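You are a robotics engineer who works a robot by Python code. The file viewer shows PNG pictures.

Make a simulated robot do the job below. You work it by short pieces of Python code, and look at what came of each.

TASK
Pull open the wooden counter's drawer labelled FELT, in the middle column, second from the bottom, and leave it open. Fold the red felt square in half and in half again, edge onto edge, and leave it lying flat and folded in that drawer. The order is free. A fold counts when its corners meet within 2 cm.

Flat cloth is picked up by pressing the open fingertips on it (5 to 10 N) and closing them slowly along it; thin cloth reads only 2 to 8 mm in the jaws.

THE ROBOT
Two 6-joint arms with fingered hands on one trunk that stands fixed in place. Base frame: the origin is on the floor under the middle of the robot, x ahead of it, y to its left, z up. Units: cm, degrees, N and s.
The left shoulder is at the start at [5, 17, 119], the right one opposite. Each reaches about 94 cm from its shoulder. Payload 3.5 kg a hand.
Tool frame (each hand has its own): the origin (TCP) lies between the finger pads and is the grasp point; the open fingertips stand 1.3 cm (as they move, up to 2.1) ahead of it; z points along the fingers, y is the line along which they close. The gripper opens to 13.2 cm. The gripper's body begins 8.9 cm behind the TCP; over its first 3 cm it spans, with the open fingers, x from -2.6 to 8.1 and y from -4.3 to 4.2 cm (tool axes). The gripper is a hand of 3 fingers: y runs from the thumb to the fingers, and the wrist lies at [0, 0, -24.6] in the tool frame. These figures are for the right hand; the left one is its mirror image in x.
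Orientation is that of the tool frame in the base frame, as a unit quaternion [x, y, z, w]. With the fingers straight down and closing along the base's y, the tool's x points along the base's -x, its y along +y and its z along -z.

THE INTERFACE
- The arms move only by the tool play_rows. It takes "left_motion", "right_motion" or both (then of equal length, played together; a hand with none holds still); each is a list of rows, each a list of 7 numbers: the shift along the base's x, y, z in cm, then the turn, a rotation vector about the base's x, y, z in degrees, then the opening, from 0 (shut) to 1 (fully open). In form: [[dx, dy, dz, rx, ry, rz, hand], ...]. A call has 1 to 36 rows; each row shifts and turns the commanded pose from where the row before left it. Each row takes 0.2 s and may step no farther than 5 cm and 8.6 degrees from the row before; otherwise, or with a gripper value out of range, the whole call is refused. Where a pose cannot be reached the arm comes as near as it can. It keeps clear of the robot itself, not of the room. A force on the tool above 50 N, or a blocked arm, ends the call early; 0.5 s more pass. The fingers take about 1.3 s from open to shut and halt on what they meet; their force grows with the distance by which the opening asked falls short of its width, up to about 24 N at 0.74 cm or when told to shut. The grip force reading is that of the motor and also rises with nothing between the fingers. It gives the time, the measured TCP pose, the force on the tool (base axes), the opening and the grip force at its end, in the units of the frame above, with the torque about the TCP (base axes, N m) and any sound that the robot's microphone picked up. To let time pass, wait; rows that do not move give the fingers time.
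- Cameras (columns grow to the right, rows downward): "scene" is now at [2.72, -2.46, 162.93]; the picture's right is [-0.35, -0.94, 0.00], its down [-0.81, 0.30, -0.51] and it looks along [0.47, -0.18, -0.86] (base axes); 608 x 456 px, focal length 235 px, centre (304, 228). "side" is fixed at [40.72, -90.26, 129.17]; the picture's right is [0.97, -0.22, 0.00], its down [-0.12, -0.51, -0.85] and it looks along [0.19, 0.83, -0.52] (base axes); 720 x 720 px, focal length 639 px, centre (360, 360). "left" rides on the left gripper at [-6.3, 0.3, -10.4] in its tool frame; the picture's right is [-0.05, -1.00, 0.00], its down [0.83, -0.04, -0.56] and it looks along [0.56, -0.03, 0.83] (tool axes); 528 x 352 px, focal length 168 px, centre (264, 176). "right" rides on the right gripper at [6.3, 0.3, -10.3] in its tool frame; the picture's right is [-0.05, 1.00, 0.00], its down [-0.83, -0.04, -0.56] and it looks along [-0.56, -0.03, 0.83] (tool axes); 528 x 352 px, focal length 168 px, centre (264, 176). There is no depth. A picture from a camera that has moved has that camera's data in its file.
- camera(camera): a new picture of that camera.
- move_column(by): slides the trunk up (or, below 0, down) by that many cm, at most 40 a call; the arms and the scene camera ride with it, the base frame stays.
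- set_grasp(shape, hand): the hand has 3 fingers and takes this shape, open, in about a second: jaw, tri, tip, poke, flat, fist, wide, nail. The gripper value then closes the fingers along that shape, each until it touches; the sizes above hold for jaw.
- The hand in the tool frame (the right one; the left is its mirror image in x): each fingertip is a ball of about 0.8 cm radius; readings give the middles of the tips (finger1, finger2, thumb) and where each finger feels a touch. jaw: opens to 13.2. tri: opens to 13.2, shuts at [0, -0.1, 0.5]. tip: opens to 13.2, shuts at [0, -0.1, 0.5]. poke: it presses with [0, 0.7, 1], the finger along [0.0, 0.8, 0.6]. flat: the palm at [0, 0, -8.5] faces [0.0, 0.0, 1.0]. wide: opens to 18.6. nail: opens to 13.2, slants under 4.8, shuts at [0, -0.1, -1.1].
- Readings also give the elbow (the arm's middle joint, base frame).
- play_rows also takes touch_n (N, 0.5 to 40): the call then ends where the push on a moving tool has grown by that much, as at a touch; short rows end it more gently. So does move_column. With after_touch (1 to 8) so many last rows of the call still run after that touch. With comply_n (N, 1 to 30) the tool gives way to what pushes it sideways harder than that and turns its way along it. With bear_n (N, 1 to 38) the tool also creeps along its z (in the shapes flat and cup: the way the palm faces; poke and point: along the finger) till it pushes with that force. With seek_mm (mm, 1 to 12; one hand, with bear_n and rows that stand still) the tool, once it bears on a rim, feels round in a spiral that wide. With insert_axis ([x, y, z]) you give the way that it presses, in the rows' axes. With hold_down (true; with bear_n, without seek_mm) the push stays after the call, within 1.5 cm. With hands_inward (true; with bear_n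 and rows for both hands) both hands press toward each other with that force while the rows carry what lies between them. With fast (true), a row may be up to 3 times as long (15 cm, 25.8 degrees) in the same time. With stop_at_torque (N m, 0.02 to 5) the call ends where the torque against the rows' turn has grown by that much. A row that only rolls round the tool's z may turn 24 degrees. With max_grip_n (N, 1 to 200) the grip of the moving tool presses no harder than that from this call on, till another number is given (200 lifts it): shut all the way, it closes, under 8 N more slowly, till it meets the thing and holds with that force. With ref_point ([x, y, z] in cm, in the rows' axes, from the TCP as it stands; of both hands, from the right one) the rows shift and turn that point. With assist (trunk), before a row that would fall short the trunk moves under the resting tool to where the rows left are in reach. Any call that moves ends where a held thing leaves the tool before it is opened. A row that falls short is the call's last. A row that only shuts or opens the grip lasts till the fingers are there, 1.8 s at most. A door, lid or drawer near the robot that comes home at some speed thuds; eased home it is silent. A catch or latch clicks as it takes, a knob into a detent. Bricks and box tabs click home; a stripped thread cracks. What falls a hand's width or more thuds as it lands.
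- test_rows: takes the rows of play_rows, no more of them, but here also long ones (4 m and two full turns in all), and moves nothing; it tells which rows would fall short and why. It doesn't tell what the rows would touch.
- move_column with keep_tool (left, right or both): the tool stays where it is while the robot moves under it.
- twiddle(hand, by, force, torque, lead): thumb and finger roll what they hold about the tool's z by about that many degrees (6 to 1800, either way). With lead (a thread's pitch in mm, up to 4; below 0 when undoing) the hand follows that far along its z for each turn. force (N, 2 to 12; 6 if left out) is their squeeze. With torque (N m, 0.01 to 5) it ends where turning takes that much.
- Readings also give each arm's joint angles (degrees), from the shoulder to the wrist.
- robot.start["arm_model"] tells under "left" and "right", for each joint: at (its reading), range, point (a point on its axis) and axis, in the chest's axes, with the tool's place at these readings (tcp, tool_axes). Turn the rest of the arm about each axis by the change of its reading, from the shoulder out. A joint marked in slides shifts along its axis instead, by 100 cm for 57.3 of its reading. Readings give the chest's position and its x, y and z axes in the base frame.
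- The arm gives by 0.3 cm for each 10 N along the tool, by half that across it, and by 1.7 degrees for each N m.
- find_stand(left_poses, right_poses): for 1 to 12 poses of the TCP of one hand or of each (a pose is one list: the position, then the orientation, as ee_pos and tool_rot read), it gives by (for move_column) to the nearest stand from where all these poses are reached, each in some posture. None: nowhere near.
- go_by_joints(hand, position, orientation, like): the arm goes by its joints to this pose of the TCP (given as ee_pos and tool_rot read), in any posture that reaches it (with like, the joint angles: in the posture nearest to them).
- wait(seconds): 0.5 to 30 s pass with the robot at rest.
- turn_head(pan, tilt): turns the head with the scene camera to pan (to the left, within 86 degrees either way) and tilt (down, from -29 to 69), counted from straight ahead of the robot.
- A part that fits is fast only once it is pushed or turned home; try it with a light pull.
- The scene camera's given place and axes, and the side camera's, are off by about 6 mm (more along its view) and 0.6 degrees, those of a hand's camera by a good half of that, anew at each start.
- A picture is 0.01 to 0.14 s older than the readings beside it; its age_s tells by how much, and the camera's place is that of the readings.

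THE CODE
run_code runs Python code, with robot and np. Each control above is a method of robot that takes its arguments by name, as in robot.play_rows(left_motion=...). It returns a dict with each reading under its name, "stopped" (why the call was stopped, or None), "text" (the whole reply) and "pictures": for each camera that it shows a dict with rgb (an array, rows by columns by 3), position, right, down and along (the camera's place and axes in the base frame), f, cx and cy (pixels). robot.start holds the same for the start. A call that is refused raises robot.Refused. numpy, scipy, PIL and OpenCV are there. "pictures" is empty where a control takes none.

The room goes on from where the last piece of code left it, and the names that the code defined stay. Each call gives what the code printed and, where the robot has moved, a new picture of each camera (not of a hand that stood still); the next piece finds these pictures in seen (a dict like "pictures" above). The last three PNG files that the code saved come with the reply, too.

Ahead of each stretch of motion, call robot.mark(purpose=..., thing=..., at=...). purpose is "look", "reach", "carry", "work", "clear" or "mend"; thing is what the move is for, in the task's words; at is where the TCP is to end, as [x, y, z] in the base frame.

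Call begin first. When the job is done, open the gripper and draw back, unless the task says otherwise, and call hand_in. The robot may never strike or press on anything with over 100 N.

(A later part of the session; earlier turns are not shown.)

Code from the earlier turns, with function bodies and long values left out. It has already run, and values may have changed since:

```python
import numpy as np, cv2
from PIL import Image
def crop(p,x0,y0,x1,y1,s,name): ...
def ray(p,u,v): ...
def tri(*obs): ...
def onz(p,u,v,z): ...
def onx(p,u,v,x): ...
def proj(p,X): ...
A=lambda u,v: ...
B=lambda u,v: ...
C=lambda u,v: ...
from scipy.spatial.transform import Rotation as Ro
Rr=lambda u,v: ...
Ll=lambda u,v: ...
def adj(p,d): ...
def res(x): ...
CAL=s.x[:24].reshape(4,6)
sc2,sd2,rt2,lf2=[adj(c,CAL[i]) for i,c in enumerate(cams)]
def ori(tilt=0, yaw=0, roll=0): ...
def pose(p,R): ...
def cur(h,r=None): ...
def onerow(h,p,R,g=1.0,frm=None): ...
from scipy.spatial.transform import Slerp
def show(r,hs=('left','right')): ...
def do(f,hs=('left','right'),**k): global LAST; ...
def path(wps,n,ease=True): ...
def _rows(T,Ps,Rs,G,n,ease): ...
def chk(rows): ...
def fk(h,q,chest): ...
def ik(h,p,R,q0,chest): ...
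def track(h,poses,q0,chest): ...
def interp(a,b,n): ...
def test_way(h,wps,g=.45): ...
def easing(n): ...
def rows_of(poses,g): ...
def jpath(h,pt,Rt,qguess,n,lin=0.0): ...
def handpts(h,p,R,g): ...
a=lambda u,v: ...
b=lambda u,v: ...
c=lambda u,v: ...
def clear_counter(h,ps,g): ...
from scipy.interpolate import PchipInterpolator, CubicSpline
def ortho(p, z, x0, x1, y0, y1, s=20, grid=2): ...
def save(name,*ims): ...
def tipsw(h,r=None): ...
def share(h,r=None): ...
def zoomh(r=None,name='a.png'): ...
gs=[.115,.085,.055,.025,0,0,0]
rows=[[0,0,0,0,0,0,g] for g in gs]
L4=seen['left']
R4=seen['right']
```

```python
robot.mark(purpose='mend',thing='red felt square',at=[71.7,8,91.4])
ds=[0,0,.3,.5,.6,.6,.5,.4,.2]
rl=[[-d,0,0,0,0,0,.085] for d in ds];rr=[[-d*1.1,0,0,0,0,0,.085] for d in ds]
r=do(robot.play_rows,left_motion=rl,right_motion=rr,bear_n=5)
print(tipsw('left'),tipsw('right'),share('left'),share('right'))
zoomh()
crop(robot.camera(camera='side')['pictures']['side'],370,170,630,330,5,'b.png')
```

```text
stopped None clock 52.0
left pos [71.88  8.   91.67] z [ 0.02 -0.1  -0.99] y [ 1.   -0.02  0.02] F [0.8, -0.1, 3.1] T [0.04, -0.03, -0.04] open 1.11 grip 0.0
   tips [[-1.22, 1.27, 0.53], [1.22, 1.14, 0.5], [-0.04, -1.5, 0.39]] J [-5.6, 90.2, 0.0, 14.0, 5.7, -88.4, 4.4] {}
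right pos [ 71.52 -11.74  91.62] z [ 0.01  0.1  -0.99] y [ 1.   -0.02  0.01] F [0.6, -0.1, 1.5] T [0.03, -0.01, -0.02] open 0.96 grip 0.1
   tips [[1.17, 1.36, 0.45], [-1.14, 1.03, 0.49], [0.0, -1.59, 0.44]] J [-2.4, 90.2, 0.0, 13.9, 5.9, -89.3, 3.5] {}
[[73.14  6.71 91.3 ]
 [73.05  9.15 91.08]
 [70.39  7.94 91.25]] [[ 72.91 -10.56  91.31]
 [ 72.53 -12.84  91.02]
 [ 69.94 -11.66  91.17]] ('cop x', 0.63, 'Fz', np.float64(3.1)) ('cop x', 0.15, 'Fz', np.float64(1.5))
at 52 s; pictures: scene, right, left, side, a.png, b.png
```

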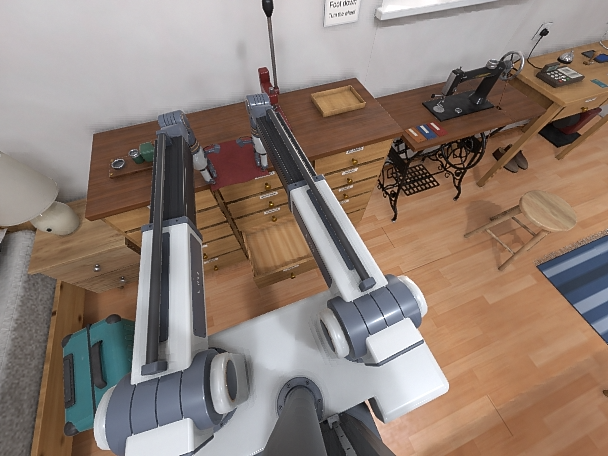

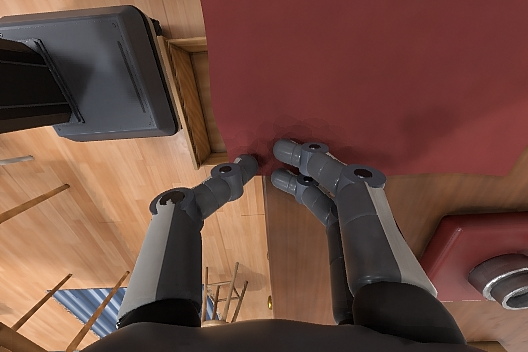

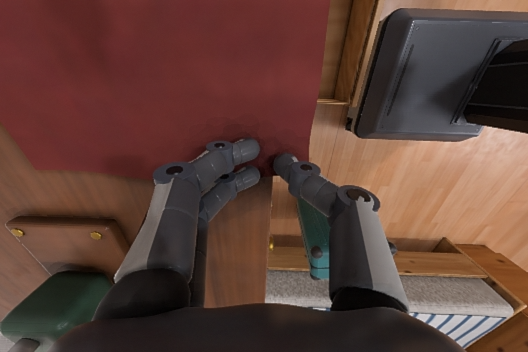

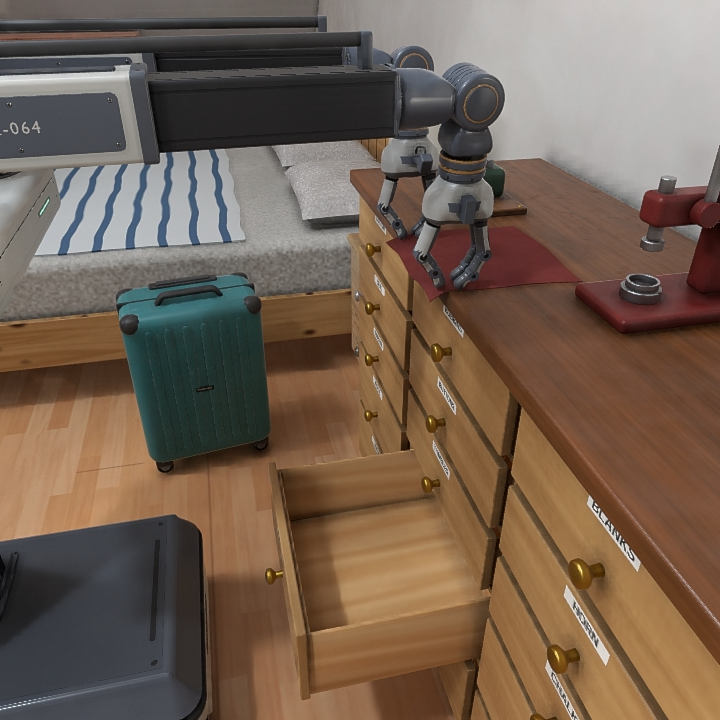

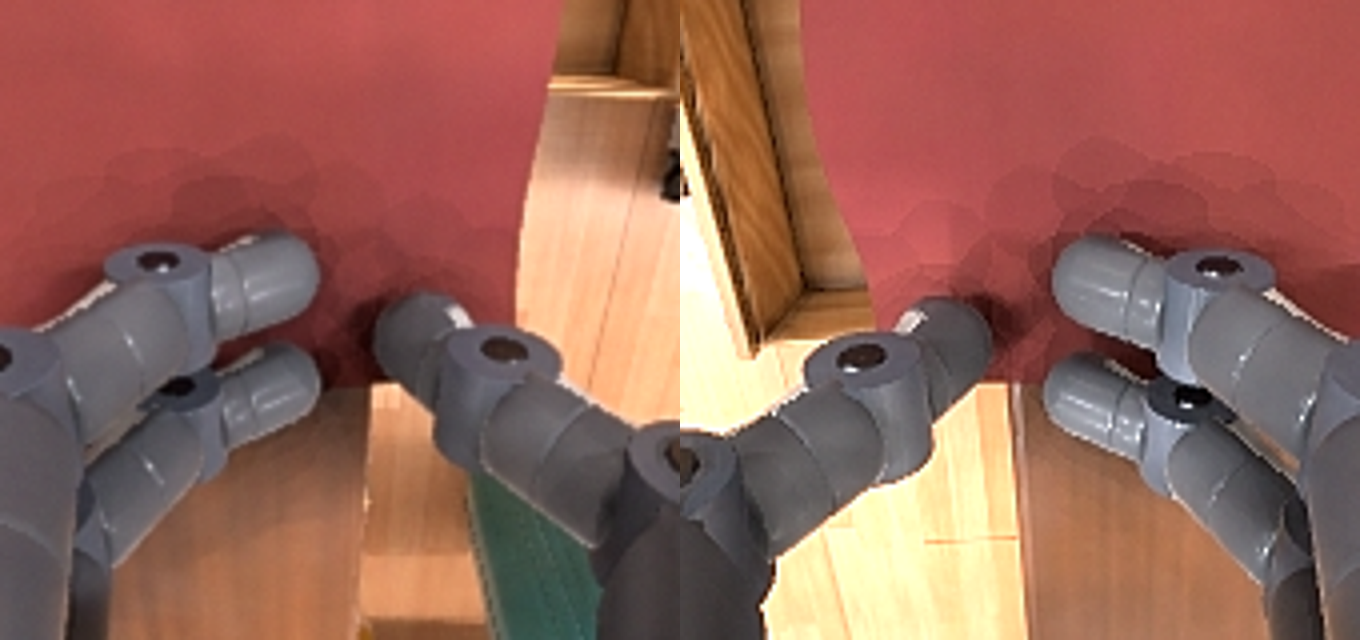

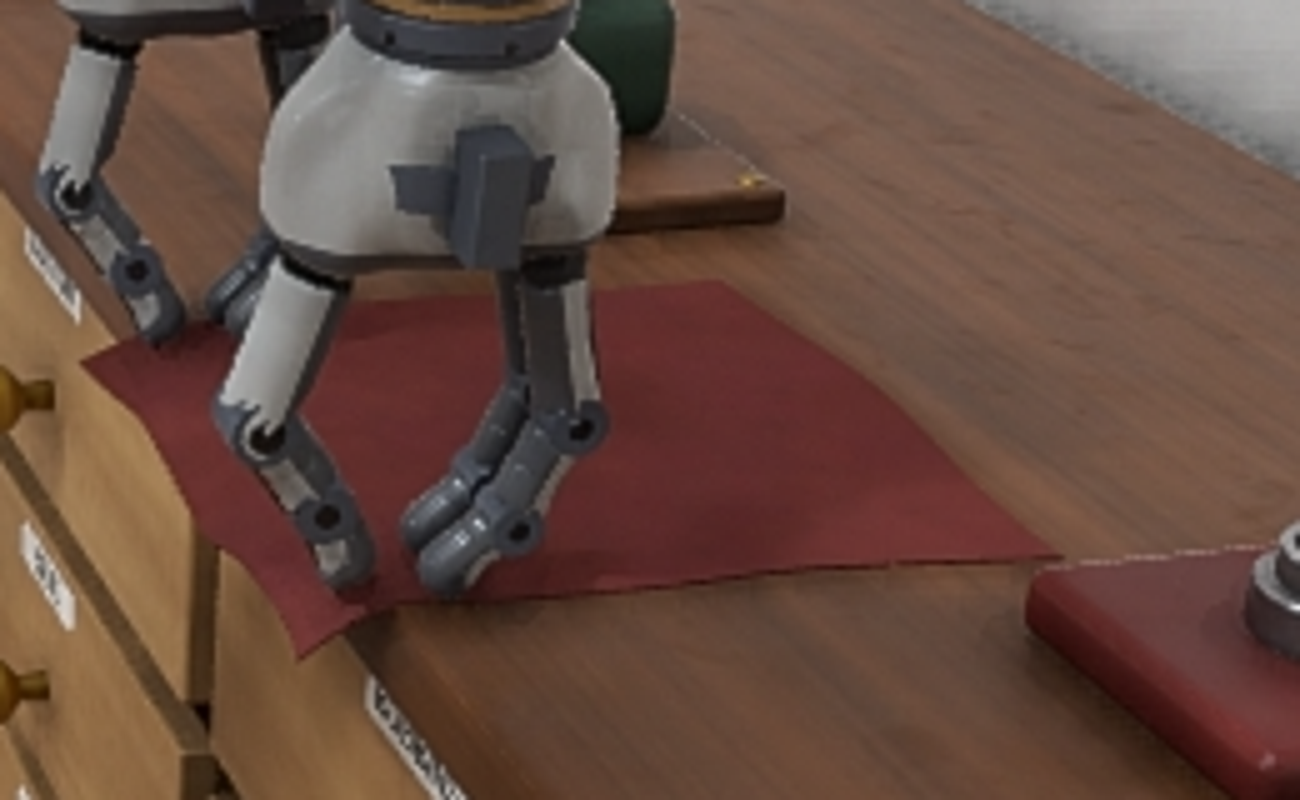

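```python
def oriH(h,t):
    s=-1 if h=='left' else 1
    return Ro.from_rotvec([0,-np.radians(t),0])*Ro.from_rotvec([np.radians(6*s),0,0])*ori(0,-90)
def spline_rows(h,wps,n,T=None):
    """wps: (pos,R,g) from the current pose on; smooth through them"""
    Ps=np.array([w[0] for w in wps],float);G=np.array([w[2] for w in wps],float);Rs=Ro.concatenate([w[1] for w in wps])
    if T is None:
        seg=[max(np.linalg.norm(Ps[i+1]-Ps[i])/2.5,np.degrees((Rs[i+1]*Rs[i].inv()).magnitude())/8,0.3) for i in range(len(wps)-1)]
        T=np.r_[0,np.cumsum(seg)]
    T=np.array(T,float)/T[-1];s=np.clip(easing(n),0,1)
    P=PchipInterpolator(T,Ps)(s);Rr_=Slerp(T,Rs)(s);g=np.clip(np.interp(s,T,G),0,1)
    return rows_of([(P[i],Rr_[i]) for i in range(n+1)],g)
YS={'left':7.5,'right':-11.3}
def both(fn):
    return {h+'_motion':fn(h) for h in('left','right')}
def mk(h):
    p,R=cur(h);y=YS[h]
    return spline_rows(h,[(p,R,.085),([70.6,p[1],93.4],oriH(h,10),.3),([67.3,y,92.8],oriH(h,38),.45),([67.2,y,90.6],oriH(h,60),.45),([69.8,y,90.5],oriH(h,60),.45)],16)
m=both(mk);print([chk(v) for v in m.values()])
t=robot.test_rows(**m);print(t['text'])
if 'every row is in reach' in t['text']:
    robot.mark(purpose='reach',thing='red felt square',at=[69.8,7.5,90.5])
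    r=do(robot.play_rows,**m)
    print(tipsw('left'),tipsw('right'))
    zoomh()
    crop(robot.camera(camera='side')['pictures']['side'],350,170,610,350,5,'b.png')
```

```text
[(np.float64(1.43), np.float64(4.72)), (np.float64(1.44), np.float64(4.78))]
every row is in reach
left fingertips at the last pose, as now bent (base frame): [[70.6, 6.3, 91.3], [70.8, 8.7, 91.1], [69.3, 7.5, 88.8]]
right fingertips at the last pose, as now bent (base frame): [[70.8, -10.0, 91.4], [70.9, -12.4, 91.1], [69.4, -11.2, 88.9]]
stopped None clock 56.1
left pos [69.6   7.49 90.29] z [ 0.86 -0.11 -0.5 ] y [0.51 0.   0.86] F [0.3, -0.6, -0.4] T [0.02, -0.02, -0.01] open 5.86 grip 0.0
   tips [[-1.18, 3.71, 0.53], [1.14, 3.83, 0.46], [0.03, -3.73, 0.41]] J [-9.0, 73.4, 0.0, 2.2, -6.7, -13.7, 11.1] {}
right pos [ 69.87 -11.29  90.46] z [ 0.86  0.11 -0.5 ] y [0.5  0.   0.86] F [-0.1, 0.8, 0.0] T [0.01, -0.05, 0.0] open 5.84 grip 0.0
   tips [[1.19, 3.81, 0.65], [-1.12, 3.67, 0.5], [0.0, -3.81, 0.45]] J [-4.2, 73.3, 0.0, 2.1, 10.2, -13.6, -7.9] {}
[[71.82  6.27 93.29]
 [72.04  8.58 93.3 ]
 [68.07  7.47 86.86]] [[ 72.24 -10.03  93.49]
 [ 72.26 -12.34  93.32]
 [ 68.33 -11.25  86.94]]
at 56 s; pictures: scene, right, left, side, a.png, b.png
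```

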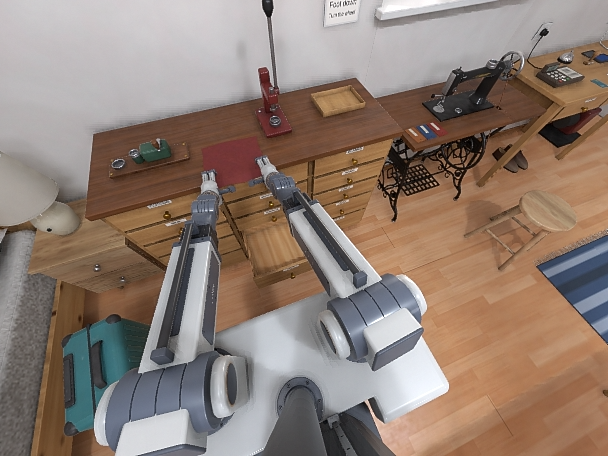

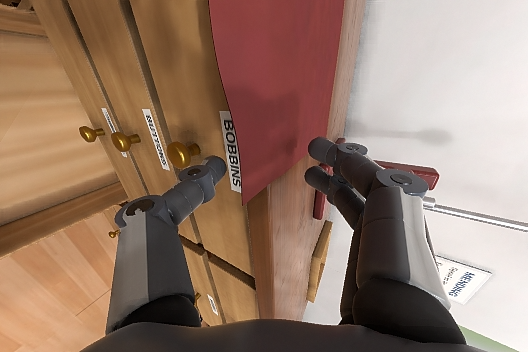

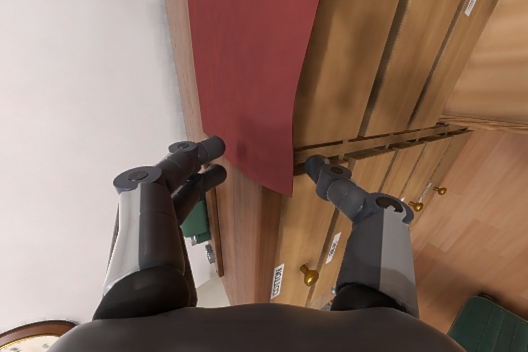

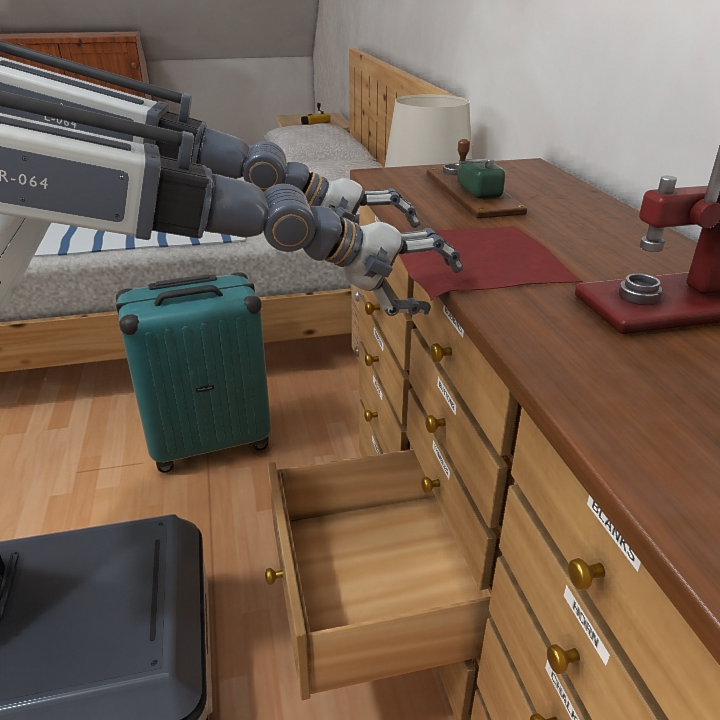

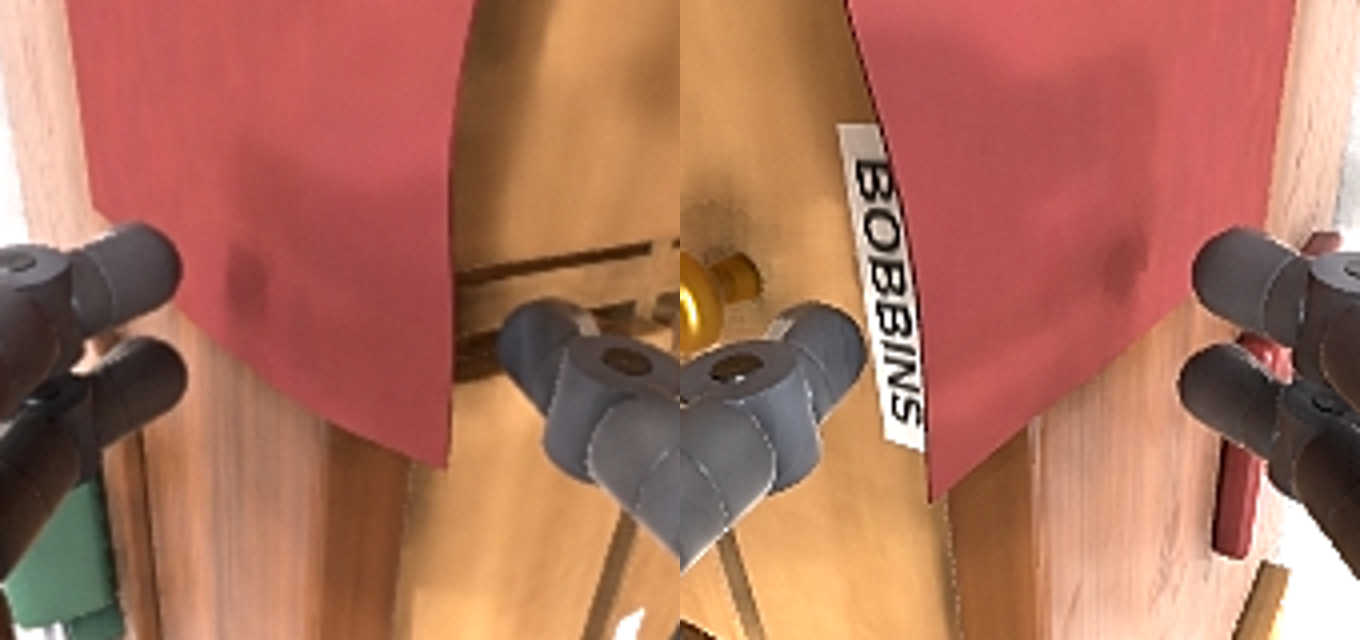

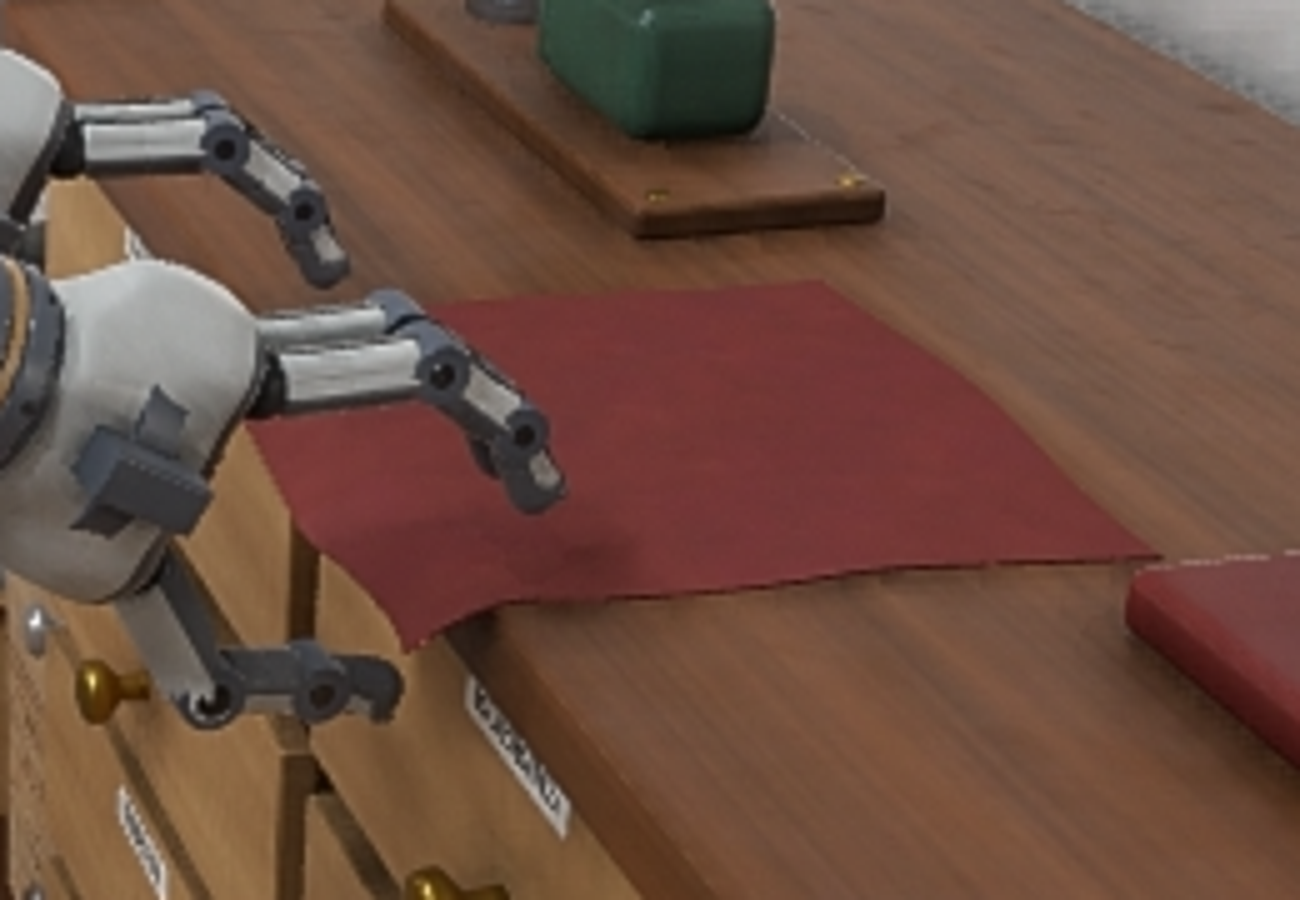

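```python
print(tri((seen['right'],242.75,205.75),(sd2,431,300.6)),tri((seen['left'],291.5,197),(sd2,386,242.4)))
def ony(p,u,v,y):
    o,d=ray(p,u,v);return o+d*(y-o[1])/d[1]
print([ony(seen['right'],u,v,-11.3) for u,v in[(242,170),(241,160)]],[ony(seen['left'],u,v,7.5) for u,v in[(292,170),(292,160)]])
print('counter edge',[onz(seen['right'],269,200,90),onz(seen['right'],273,310,90),onz(seen['left'],261,200,90),onz(seen['left'],257,300,90)])
```

```text
(array([ 68.34, -13.87,  89.43]), [0.12, 0.12]) (array([67.88,  9.11, 89.25]), [0.29, 0.29])
[array([ 69.06, -11.3 ,  89.01]), array([ 70.6 , -11.3 ,  87.74])] [array([68.75,  7.5 , 88.38]), array([70.33,  7.5 , 87.1 ])]
counter edge [array([ 71.08, -14.96,  90.  ]), array([ 70.82, -33.54,  90.  ]), array([70.29, 10.7 , 90.  ]), array([69.94, 25.76, 90.  ])]
at 56 s; pictures: none, as the robot has not moved
```

```python
robot.mark(purpose='reach',thing='red felt square',at=[70.1,7.5,90.9])
gs=[.38,.31,.24,.17,.11,.05]
rl=[[.5/6,0,.6/6,0,0,0,g] for g in gs]+[[0,0,0,0,0,0,0]]*3
rr=[[.3/6,0,.45/6,0,0,0,g] for g in gs]+[[0,0,0,0,0,0,0]]*3
r=do(robot.play_rows,left_motion=rl,right_motion=rr)
print(tipsw('left'),tipsw('right'))
zoomh()
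crop(robot.camera(camera='side')['pictures']['side'],350,170,610,350,5,'b.png')
```

```text
stopped None clock 59.1
left pos [70.05  7.56 90.82] z [ 0.86 -0.11 -0.5 ] y [0.51 0.   0.86] F [1.0, 0.0, -0.1] T [-0.01, 0.01, 0.0] open 0.01 grip 23.8
   tips [[-1.24, 0.59, 0.63], [1.19, 0.53, 0.57], [-0.01, -0.73, 0.5]] J [-8.8, 74.2, 0.0, 2.4, -5.6, -14.4, 9.9] {}
right pos [ 70.09 -11.24  90.98] z [ 0.86  0.11 -0.5 ] y [0.51 0.   0.86] F [-0.9, 0.3, -1.0] T [0.01, 0.02, -0.05] open 0.0 grip 5.6
   tips [[1.16, 0.75, 0.68], [-1.2, 0.55, 0.57], [0.01, -0.64, 0.59]] J [-4.2, 74.1, 0.0, 2.2, 9.8, -14.4, -7.5] {'right_touch': [None, None, [-0.33, -0.58, 1.5]]}
[[70.77  6.26 91.08]
 [70.92  8.68 90.92]
 [70.11  7.49 89.94]] [[ 70.94 -10.01  91.34]
 [ 70.97 -12.37  91.11]
 [ 70.27 -11.17  90.13]]
at 59 s; pictures: scene, right, left, side, a.png, b.png
```

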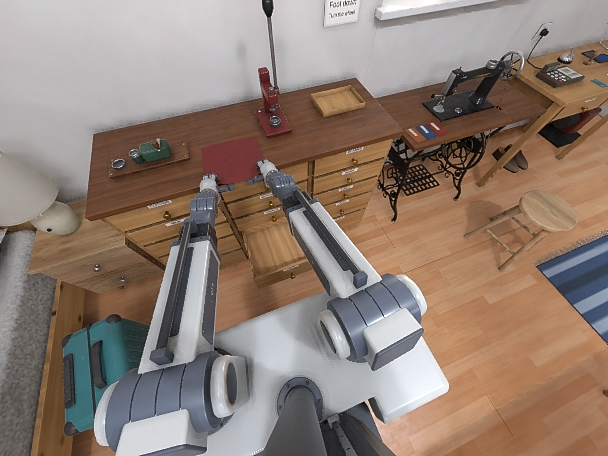

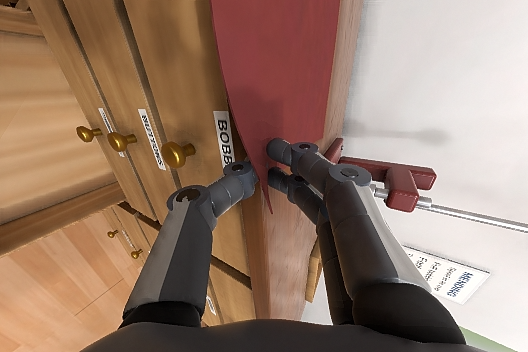

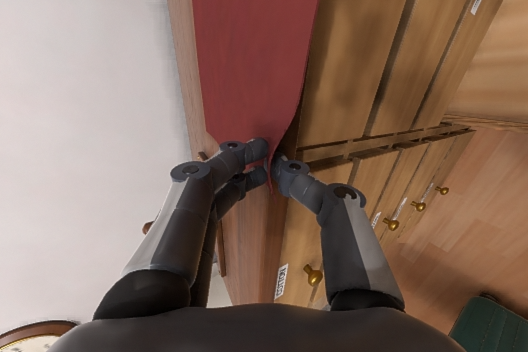

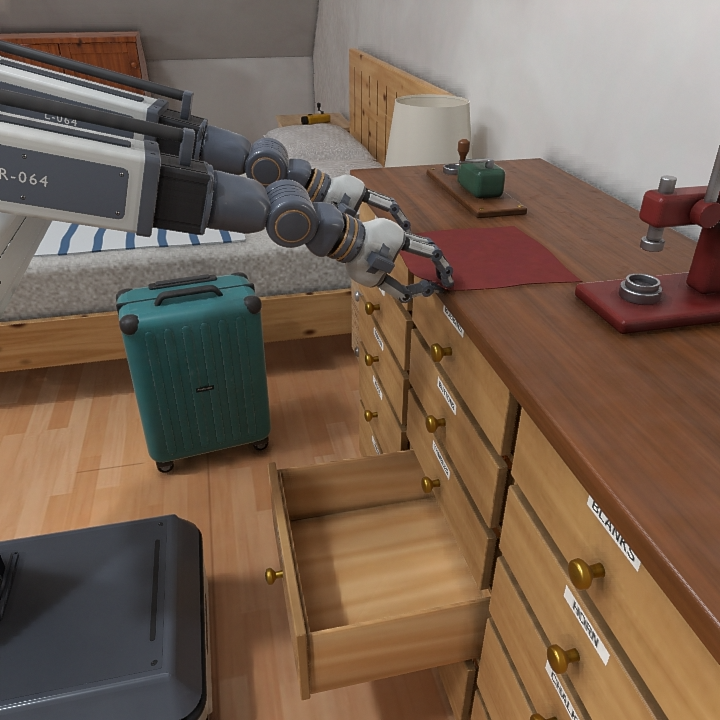

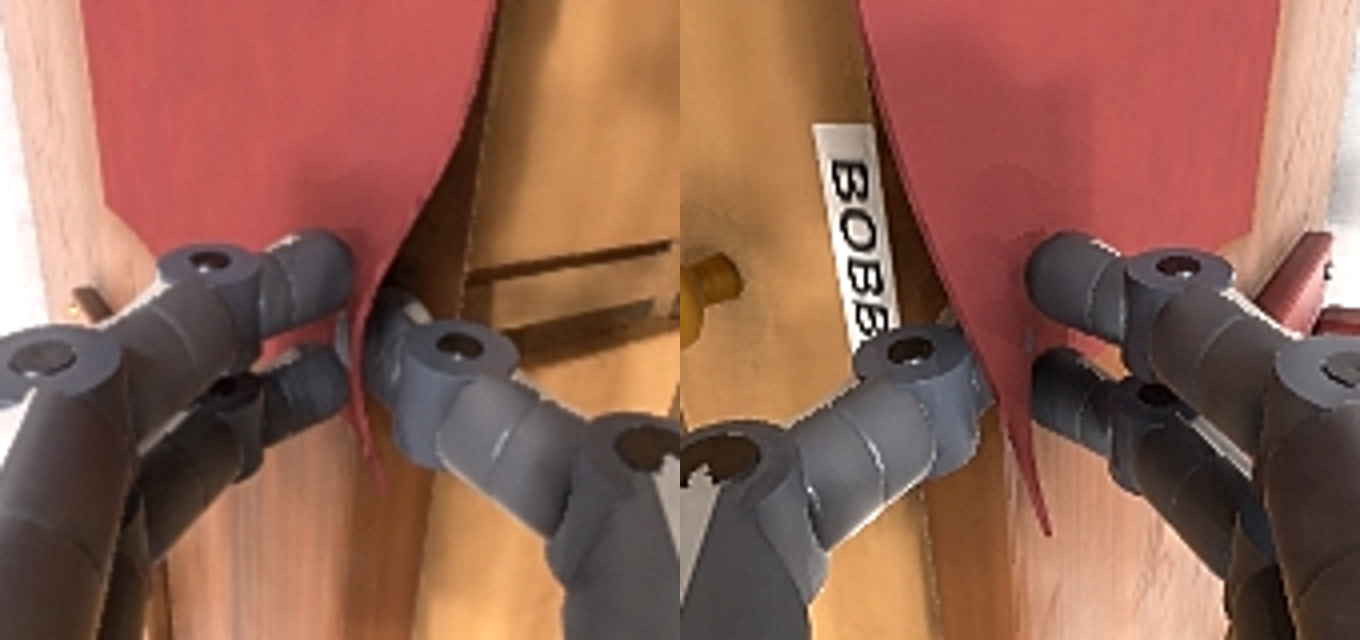

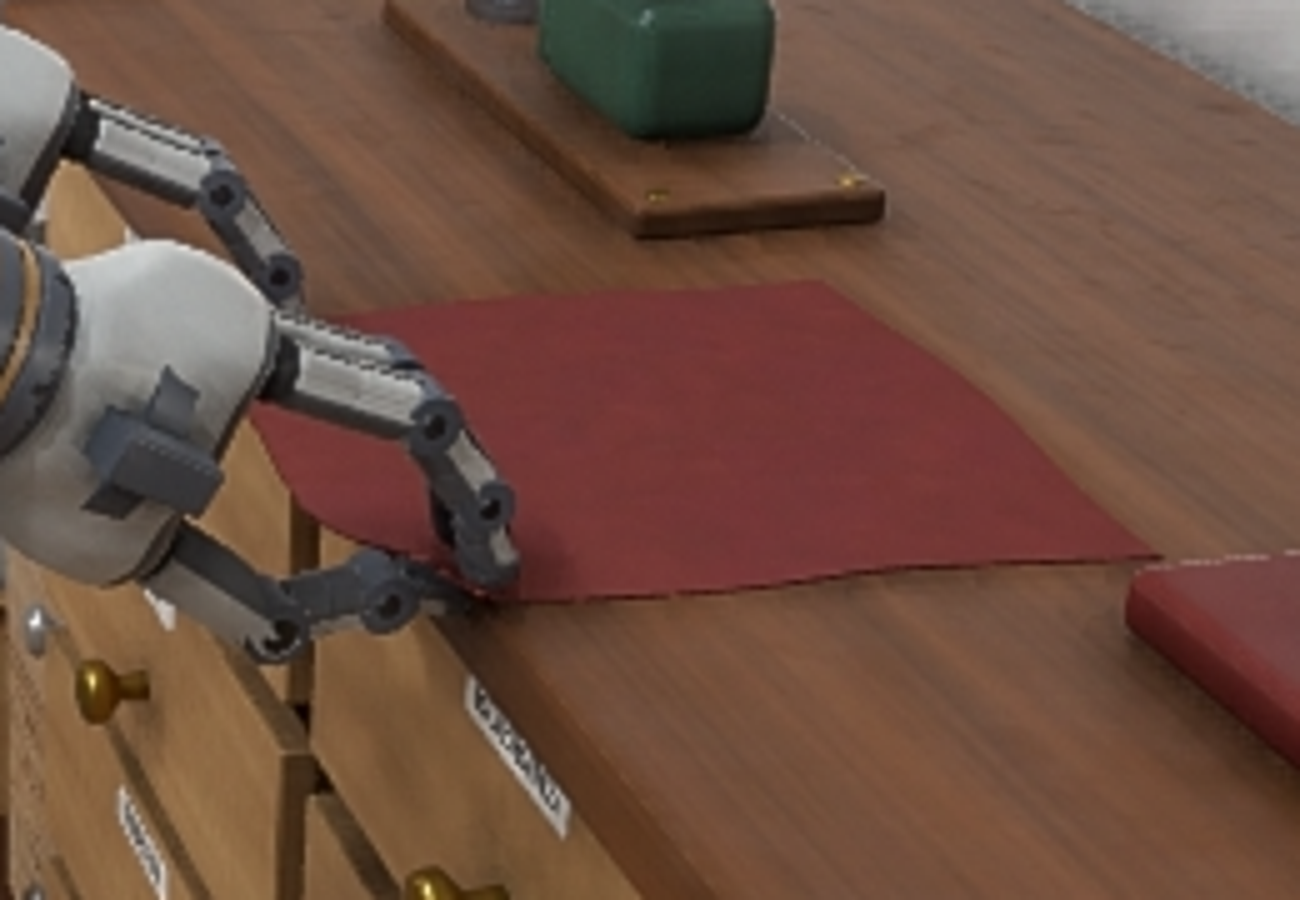

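```python
def mk2(wl,n,g=0.0,T=None):
    def f(h):
        p,R=cur(h)
        return spline_rows(h,[(p,R,g)]+[([x,p[1],z],oriH(h,t),g) for x,z,t in wl],n,T)
    return both(f)
m=mk2([(69.2,93.5,55),(68.2,98,42),(67.2,105,25),(67,110.5,10)],18)
t=robot.test_rows(**m);print(t['text'])
if 'every row is in reach' in t['text']:
    robot.mark(purpose='work',thing='red felt square',at=[67,7.5,110.5])
    r=do(robot.play_rows,**m)
    crop(robot.camera(camera='side')['pictures']['side'],340,60,620,340,4,'b.png')
```

```text
every row is in reach
left fingertips at the last pose, as now bent (base frame): [[67.8, 6.3, 110.2], [67.7, 8.7, 110.0], [66.4, 7.5, 110.0]]
right fingertips at the last pose, as now bent (base frame): [[68.0, -10.0, 110.0], [67.8, -12.4, 109.8], [66.5, -11.2, 109.7]]
stopped None clock 63.1
left pos [ 67.14   7.54 110.41] z [ 0.17 -0.1  -0.98] y [ 0.98 -0.    0.18] F [-1.4, -0.4, 0.3] T [-0.01, -0.03, 0.02] open 0.01 grip 24.5
   tips [[-1.16, 0.67, 0.71], [1.22, 0.46, 0.44], [0.01, -0.43, 0.33]] J [-6.8, 107.9, 0.0, 10.9, 4.7, -97.2, 7.2] {}
right pos [ 66.99 -11.17 110.52] z [ 0.17  0.1  -0.98] y [ 0.98 -0.    0.17] F [-1.0, -0.4, -0.2] T [0.0, -0.02, 0.0] open 0.0 grip 24.6
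   tips [[1.16, 0.75, 0.68], [-1.25, 0.45, 0.55], [-0.01, -0.55, 0.43]] J [-3.4, 108.0, 0.0, 10.6, 5.2, -97.4, 4.2] {}
at 63 s; pictures: scene, right, left, side, b.png
```

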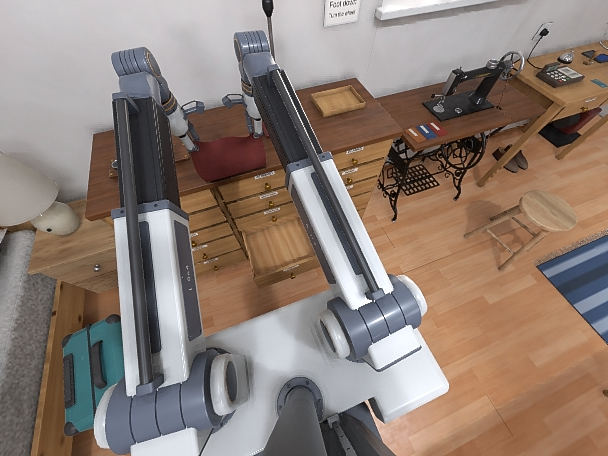

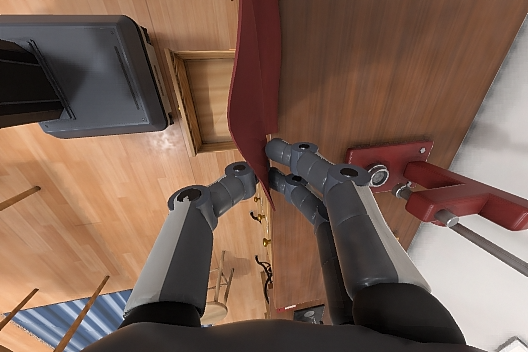

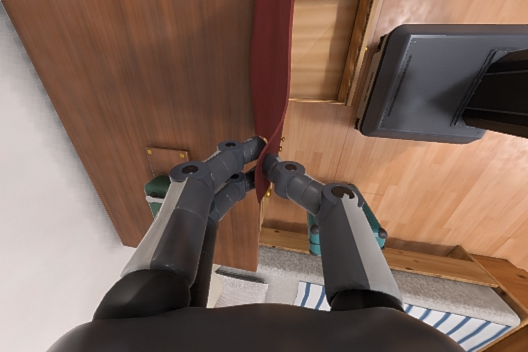

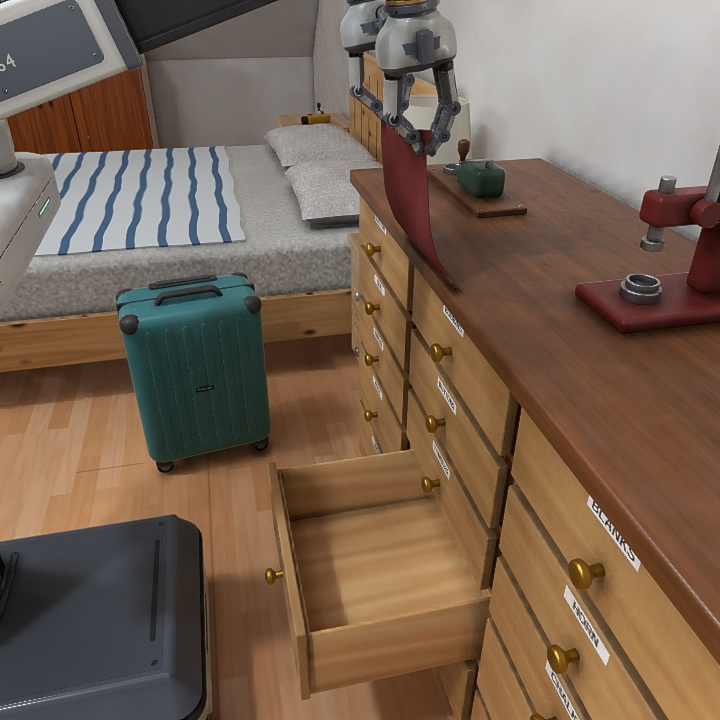

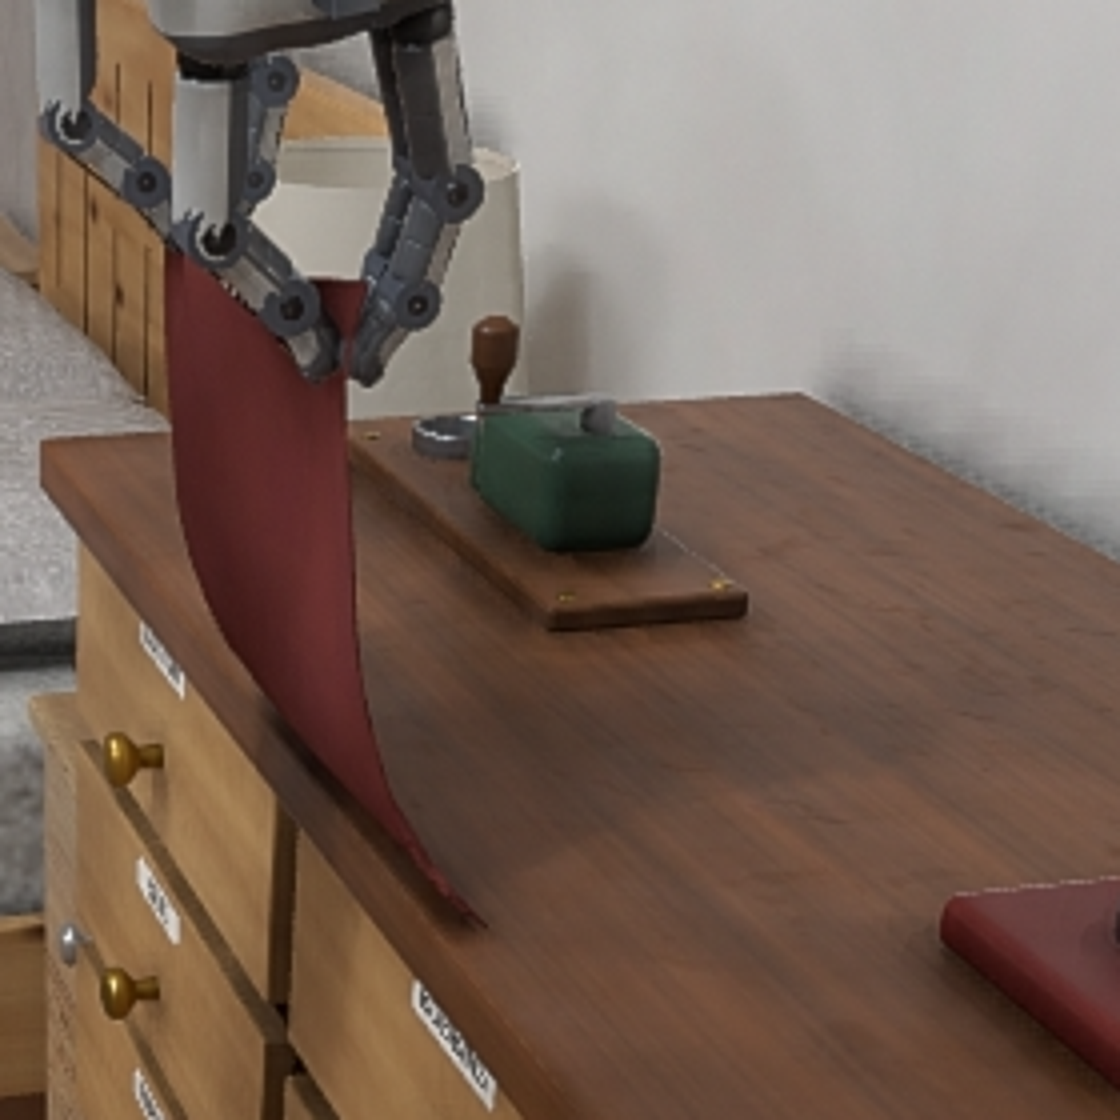

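```python
m=mk2([(65.8,111.7,8),(65.3,111.2,8),(66.5,108.6,8)],9,T=[0,1,1.6,3])
robot.mark(purpose='work',thing='red felt square',at=[66.5,7.5,108.6])
r=do(robot.play_rows,**m)
crop(robot.camera(camera='side')['pictures']['side'],340,60,620,340,4,'b.png')
```

```text
stopped None clock 65.6
left pos [ 66.44   7.55 108.84] z [ 0.14 -0.1  -0.98] y [ 0.99 -0.    0.15] F [0.2, -0.2, 0.2] T [-0.02, -0.07, 0.06] open 0.01 grip 24.3
   tips [[-1.16, 0.67, 0.71], [1.22, 0.46, 0.44], [-0.03, -0.23, 0.21]] J [-6.9, 106.4, 0.0, 10.7, 4.9, -97.4, 7.5] {}
right pos [ 66.64 -11.28 108.43] z [ 0.14  0.11 -0.98] y [0.99 0.   0.15] F [-0.4, 1.4, -0.1] T [0.0, 0.0, -0.02] open 0.0 grip 24.1
   tips [[1.16, 0.75, 0.68], [-1.25, 0.45, 0.55], [-0.01, -0.55, 0.43]] J [-2.9, 106.2, 0.0, 10.5, 6.0, -97.4, 3.4] {}
at 66 s; pictures: scene, right, left, side, b.png
```

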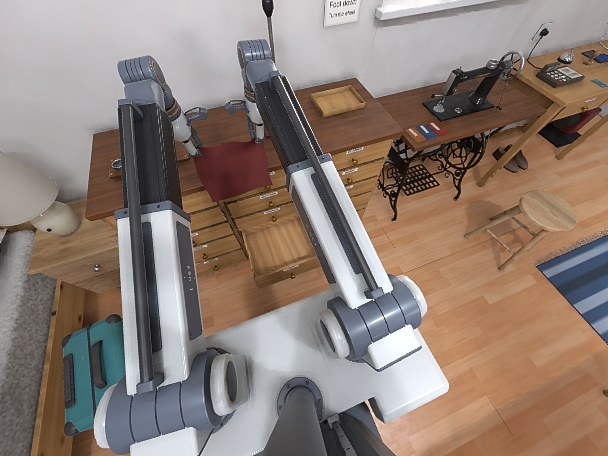

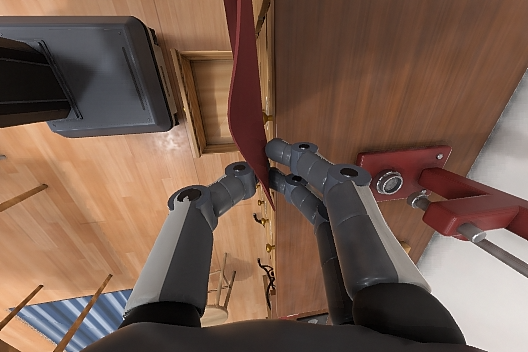

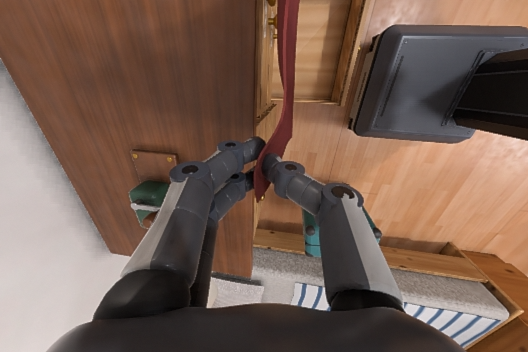

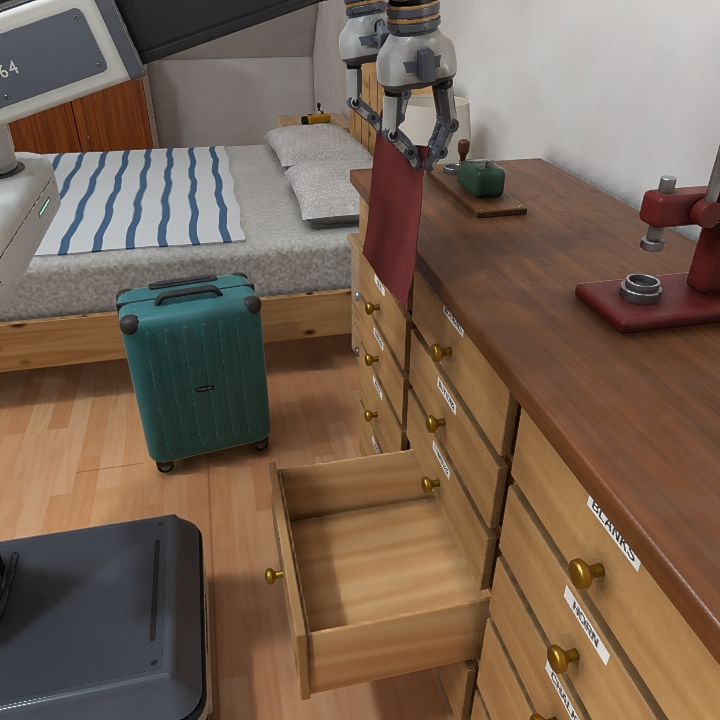

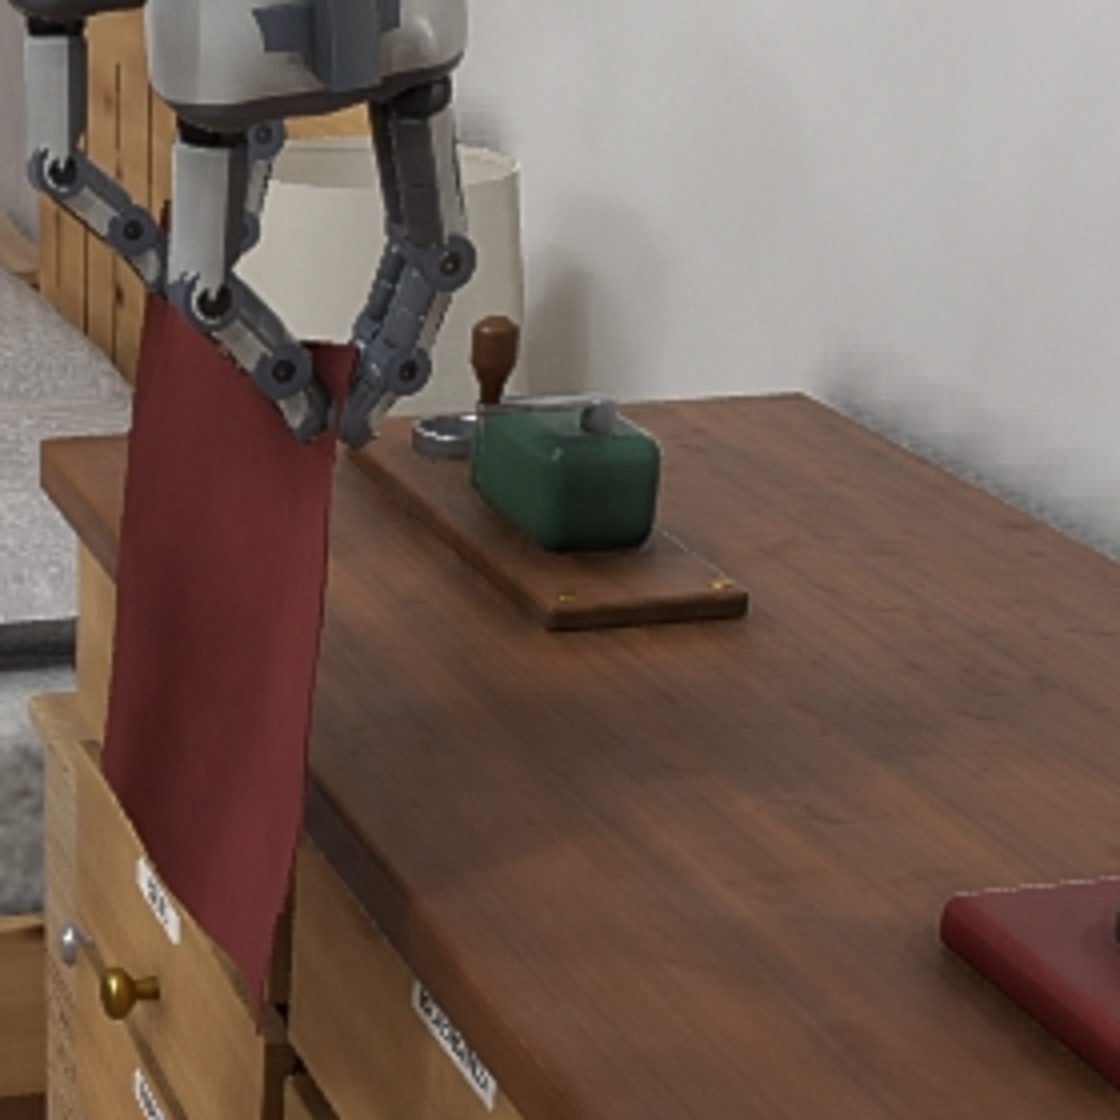

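```python
m=mk2([(72,108.3,6),(76.5,106.2,11),(80,102.8,18)],16)
t=robot.test_rows(**m);print(t['text'])
if 'every row is in reach' in t['text']:
    robot.mark(purpose='work',thing='red felt square',at=[80,7.5,102.8])
    r=do(robot.play_rows,max_grip_n=12,**m)
    crop(robot.camera(camera='side')['pictures']['side'],360,100,620,340,4,'b.png')
```

```text
every row is in reach
left fingertips at the last pose, as now bent (base frame): [[80.8, 6.3, 102.4], [80.7, 8.7, 102.3], [79.8, 7.5, 102.5]]
right fingertips at the last pose, as now bent (base frame): [[80.9, -10.0, 102.6], [80.5, -12.4, 102.3], [79.5, -11.2, 102.2]]
stopped None clock 72.2
left pos [ 79.94   7.45 102.72] z [ 0.31 -0.11 -0.95] y [0.95 0.   0.31] F [-0.1, -0.2, 0.3] T [0.02, 0.05, -0.01] open 0.01 grip 11.8
   tips [[-1.15, 0.83, 0.71], [1.17, 0.64, 0.64], [-0.04, -0.38, 0.22]] J [-5.9, 98.6, 0.0, 15.2, 4.3, -80.3, 5.0] {}
right pos [ 80.03 -11.41 103.01] z [ 0.3   0.1  -0.95] y [0.95 0.   0.3 ] F [-0.1, -0.3, -1.1] T [-0.01, 0.03, -0.01] open 0.0 grip 12.3
   tips [[1.16, 0.75, 0.68], [-1.13, 0.47, 0.55], [-0.01, -0.55, 0.43]] J [-2.8, 98.8, 0.0, 15.1, 4.9, -80.7, 1.7] {}
at 72 s; pictures: scene, right, left, side, b.png
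```

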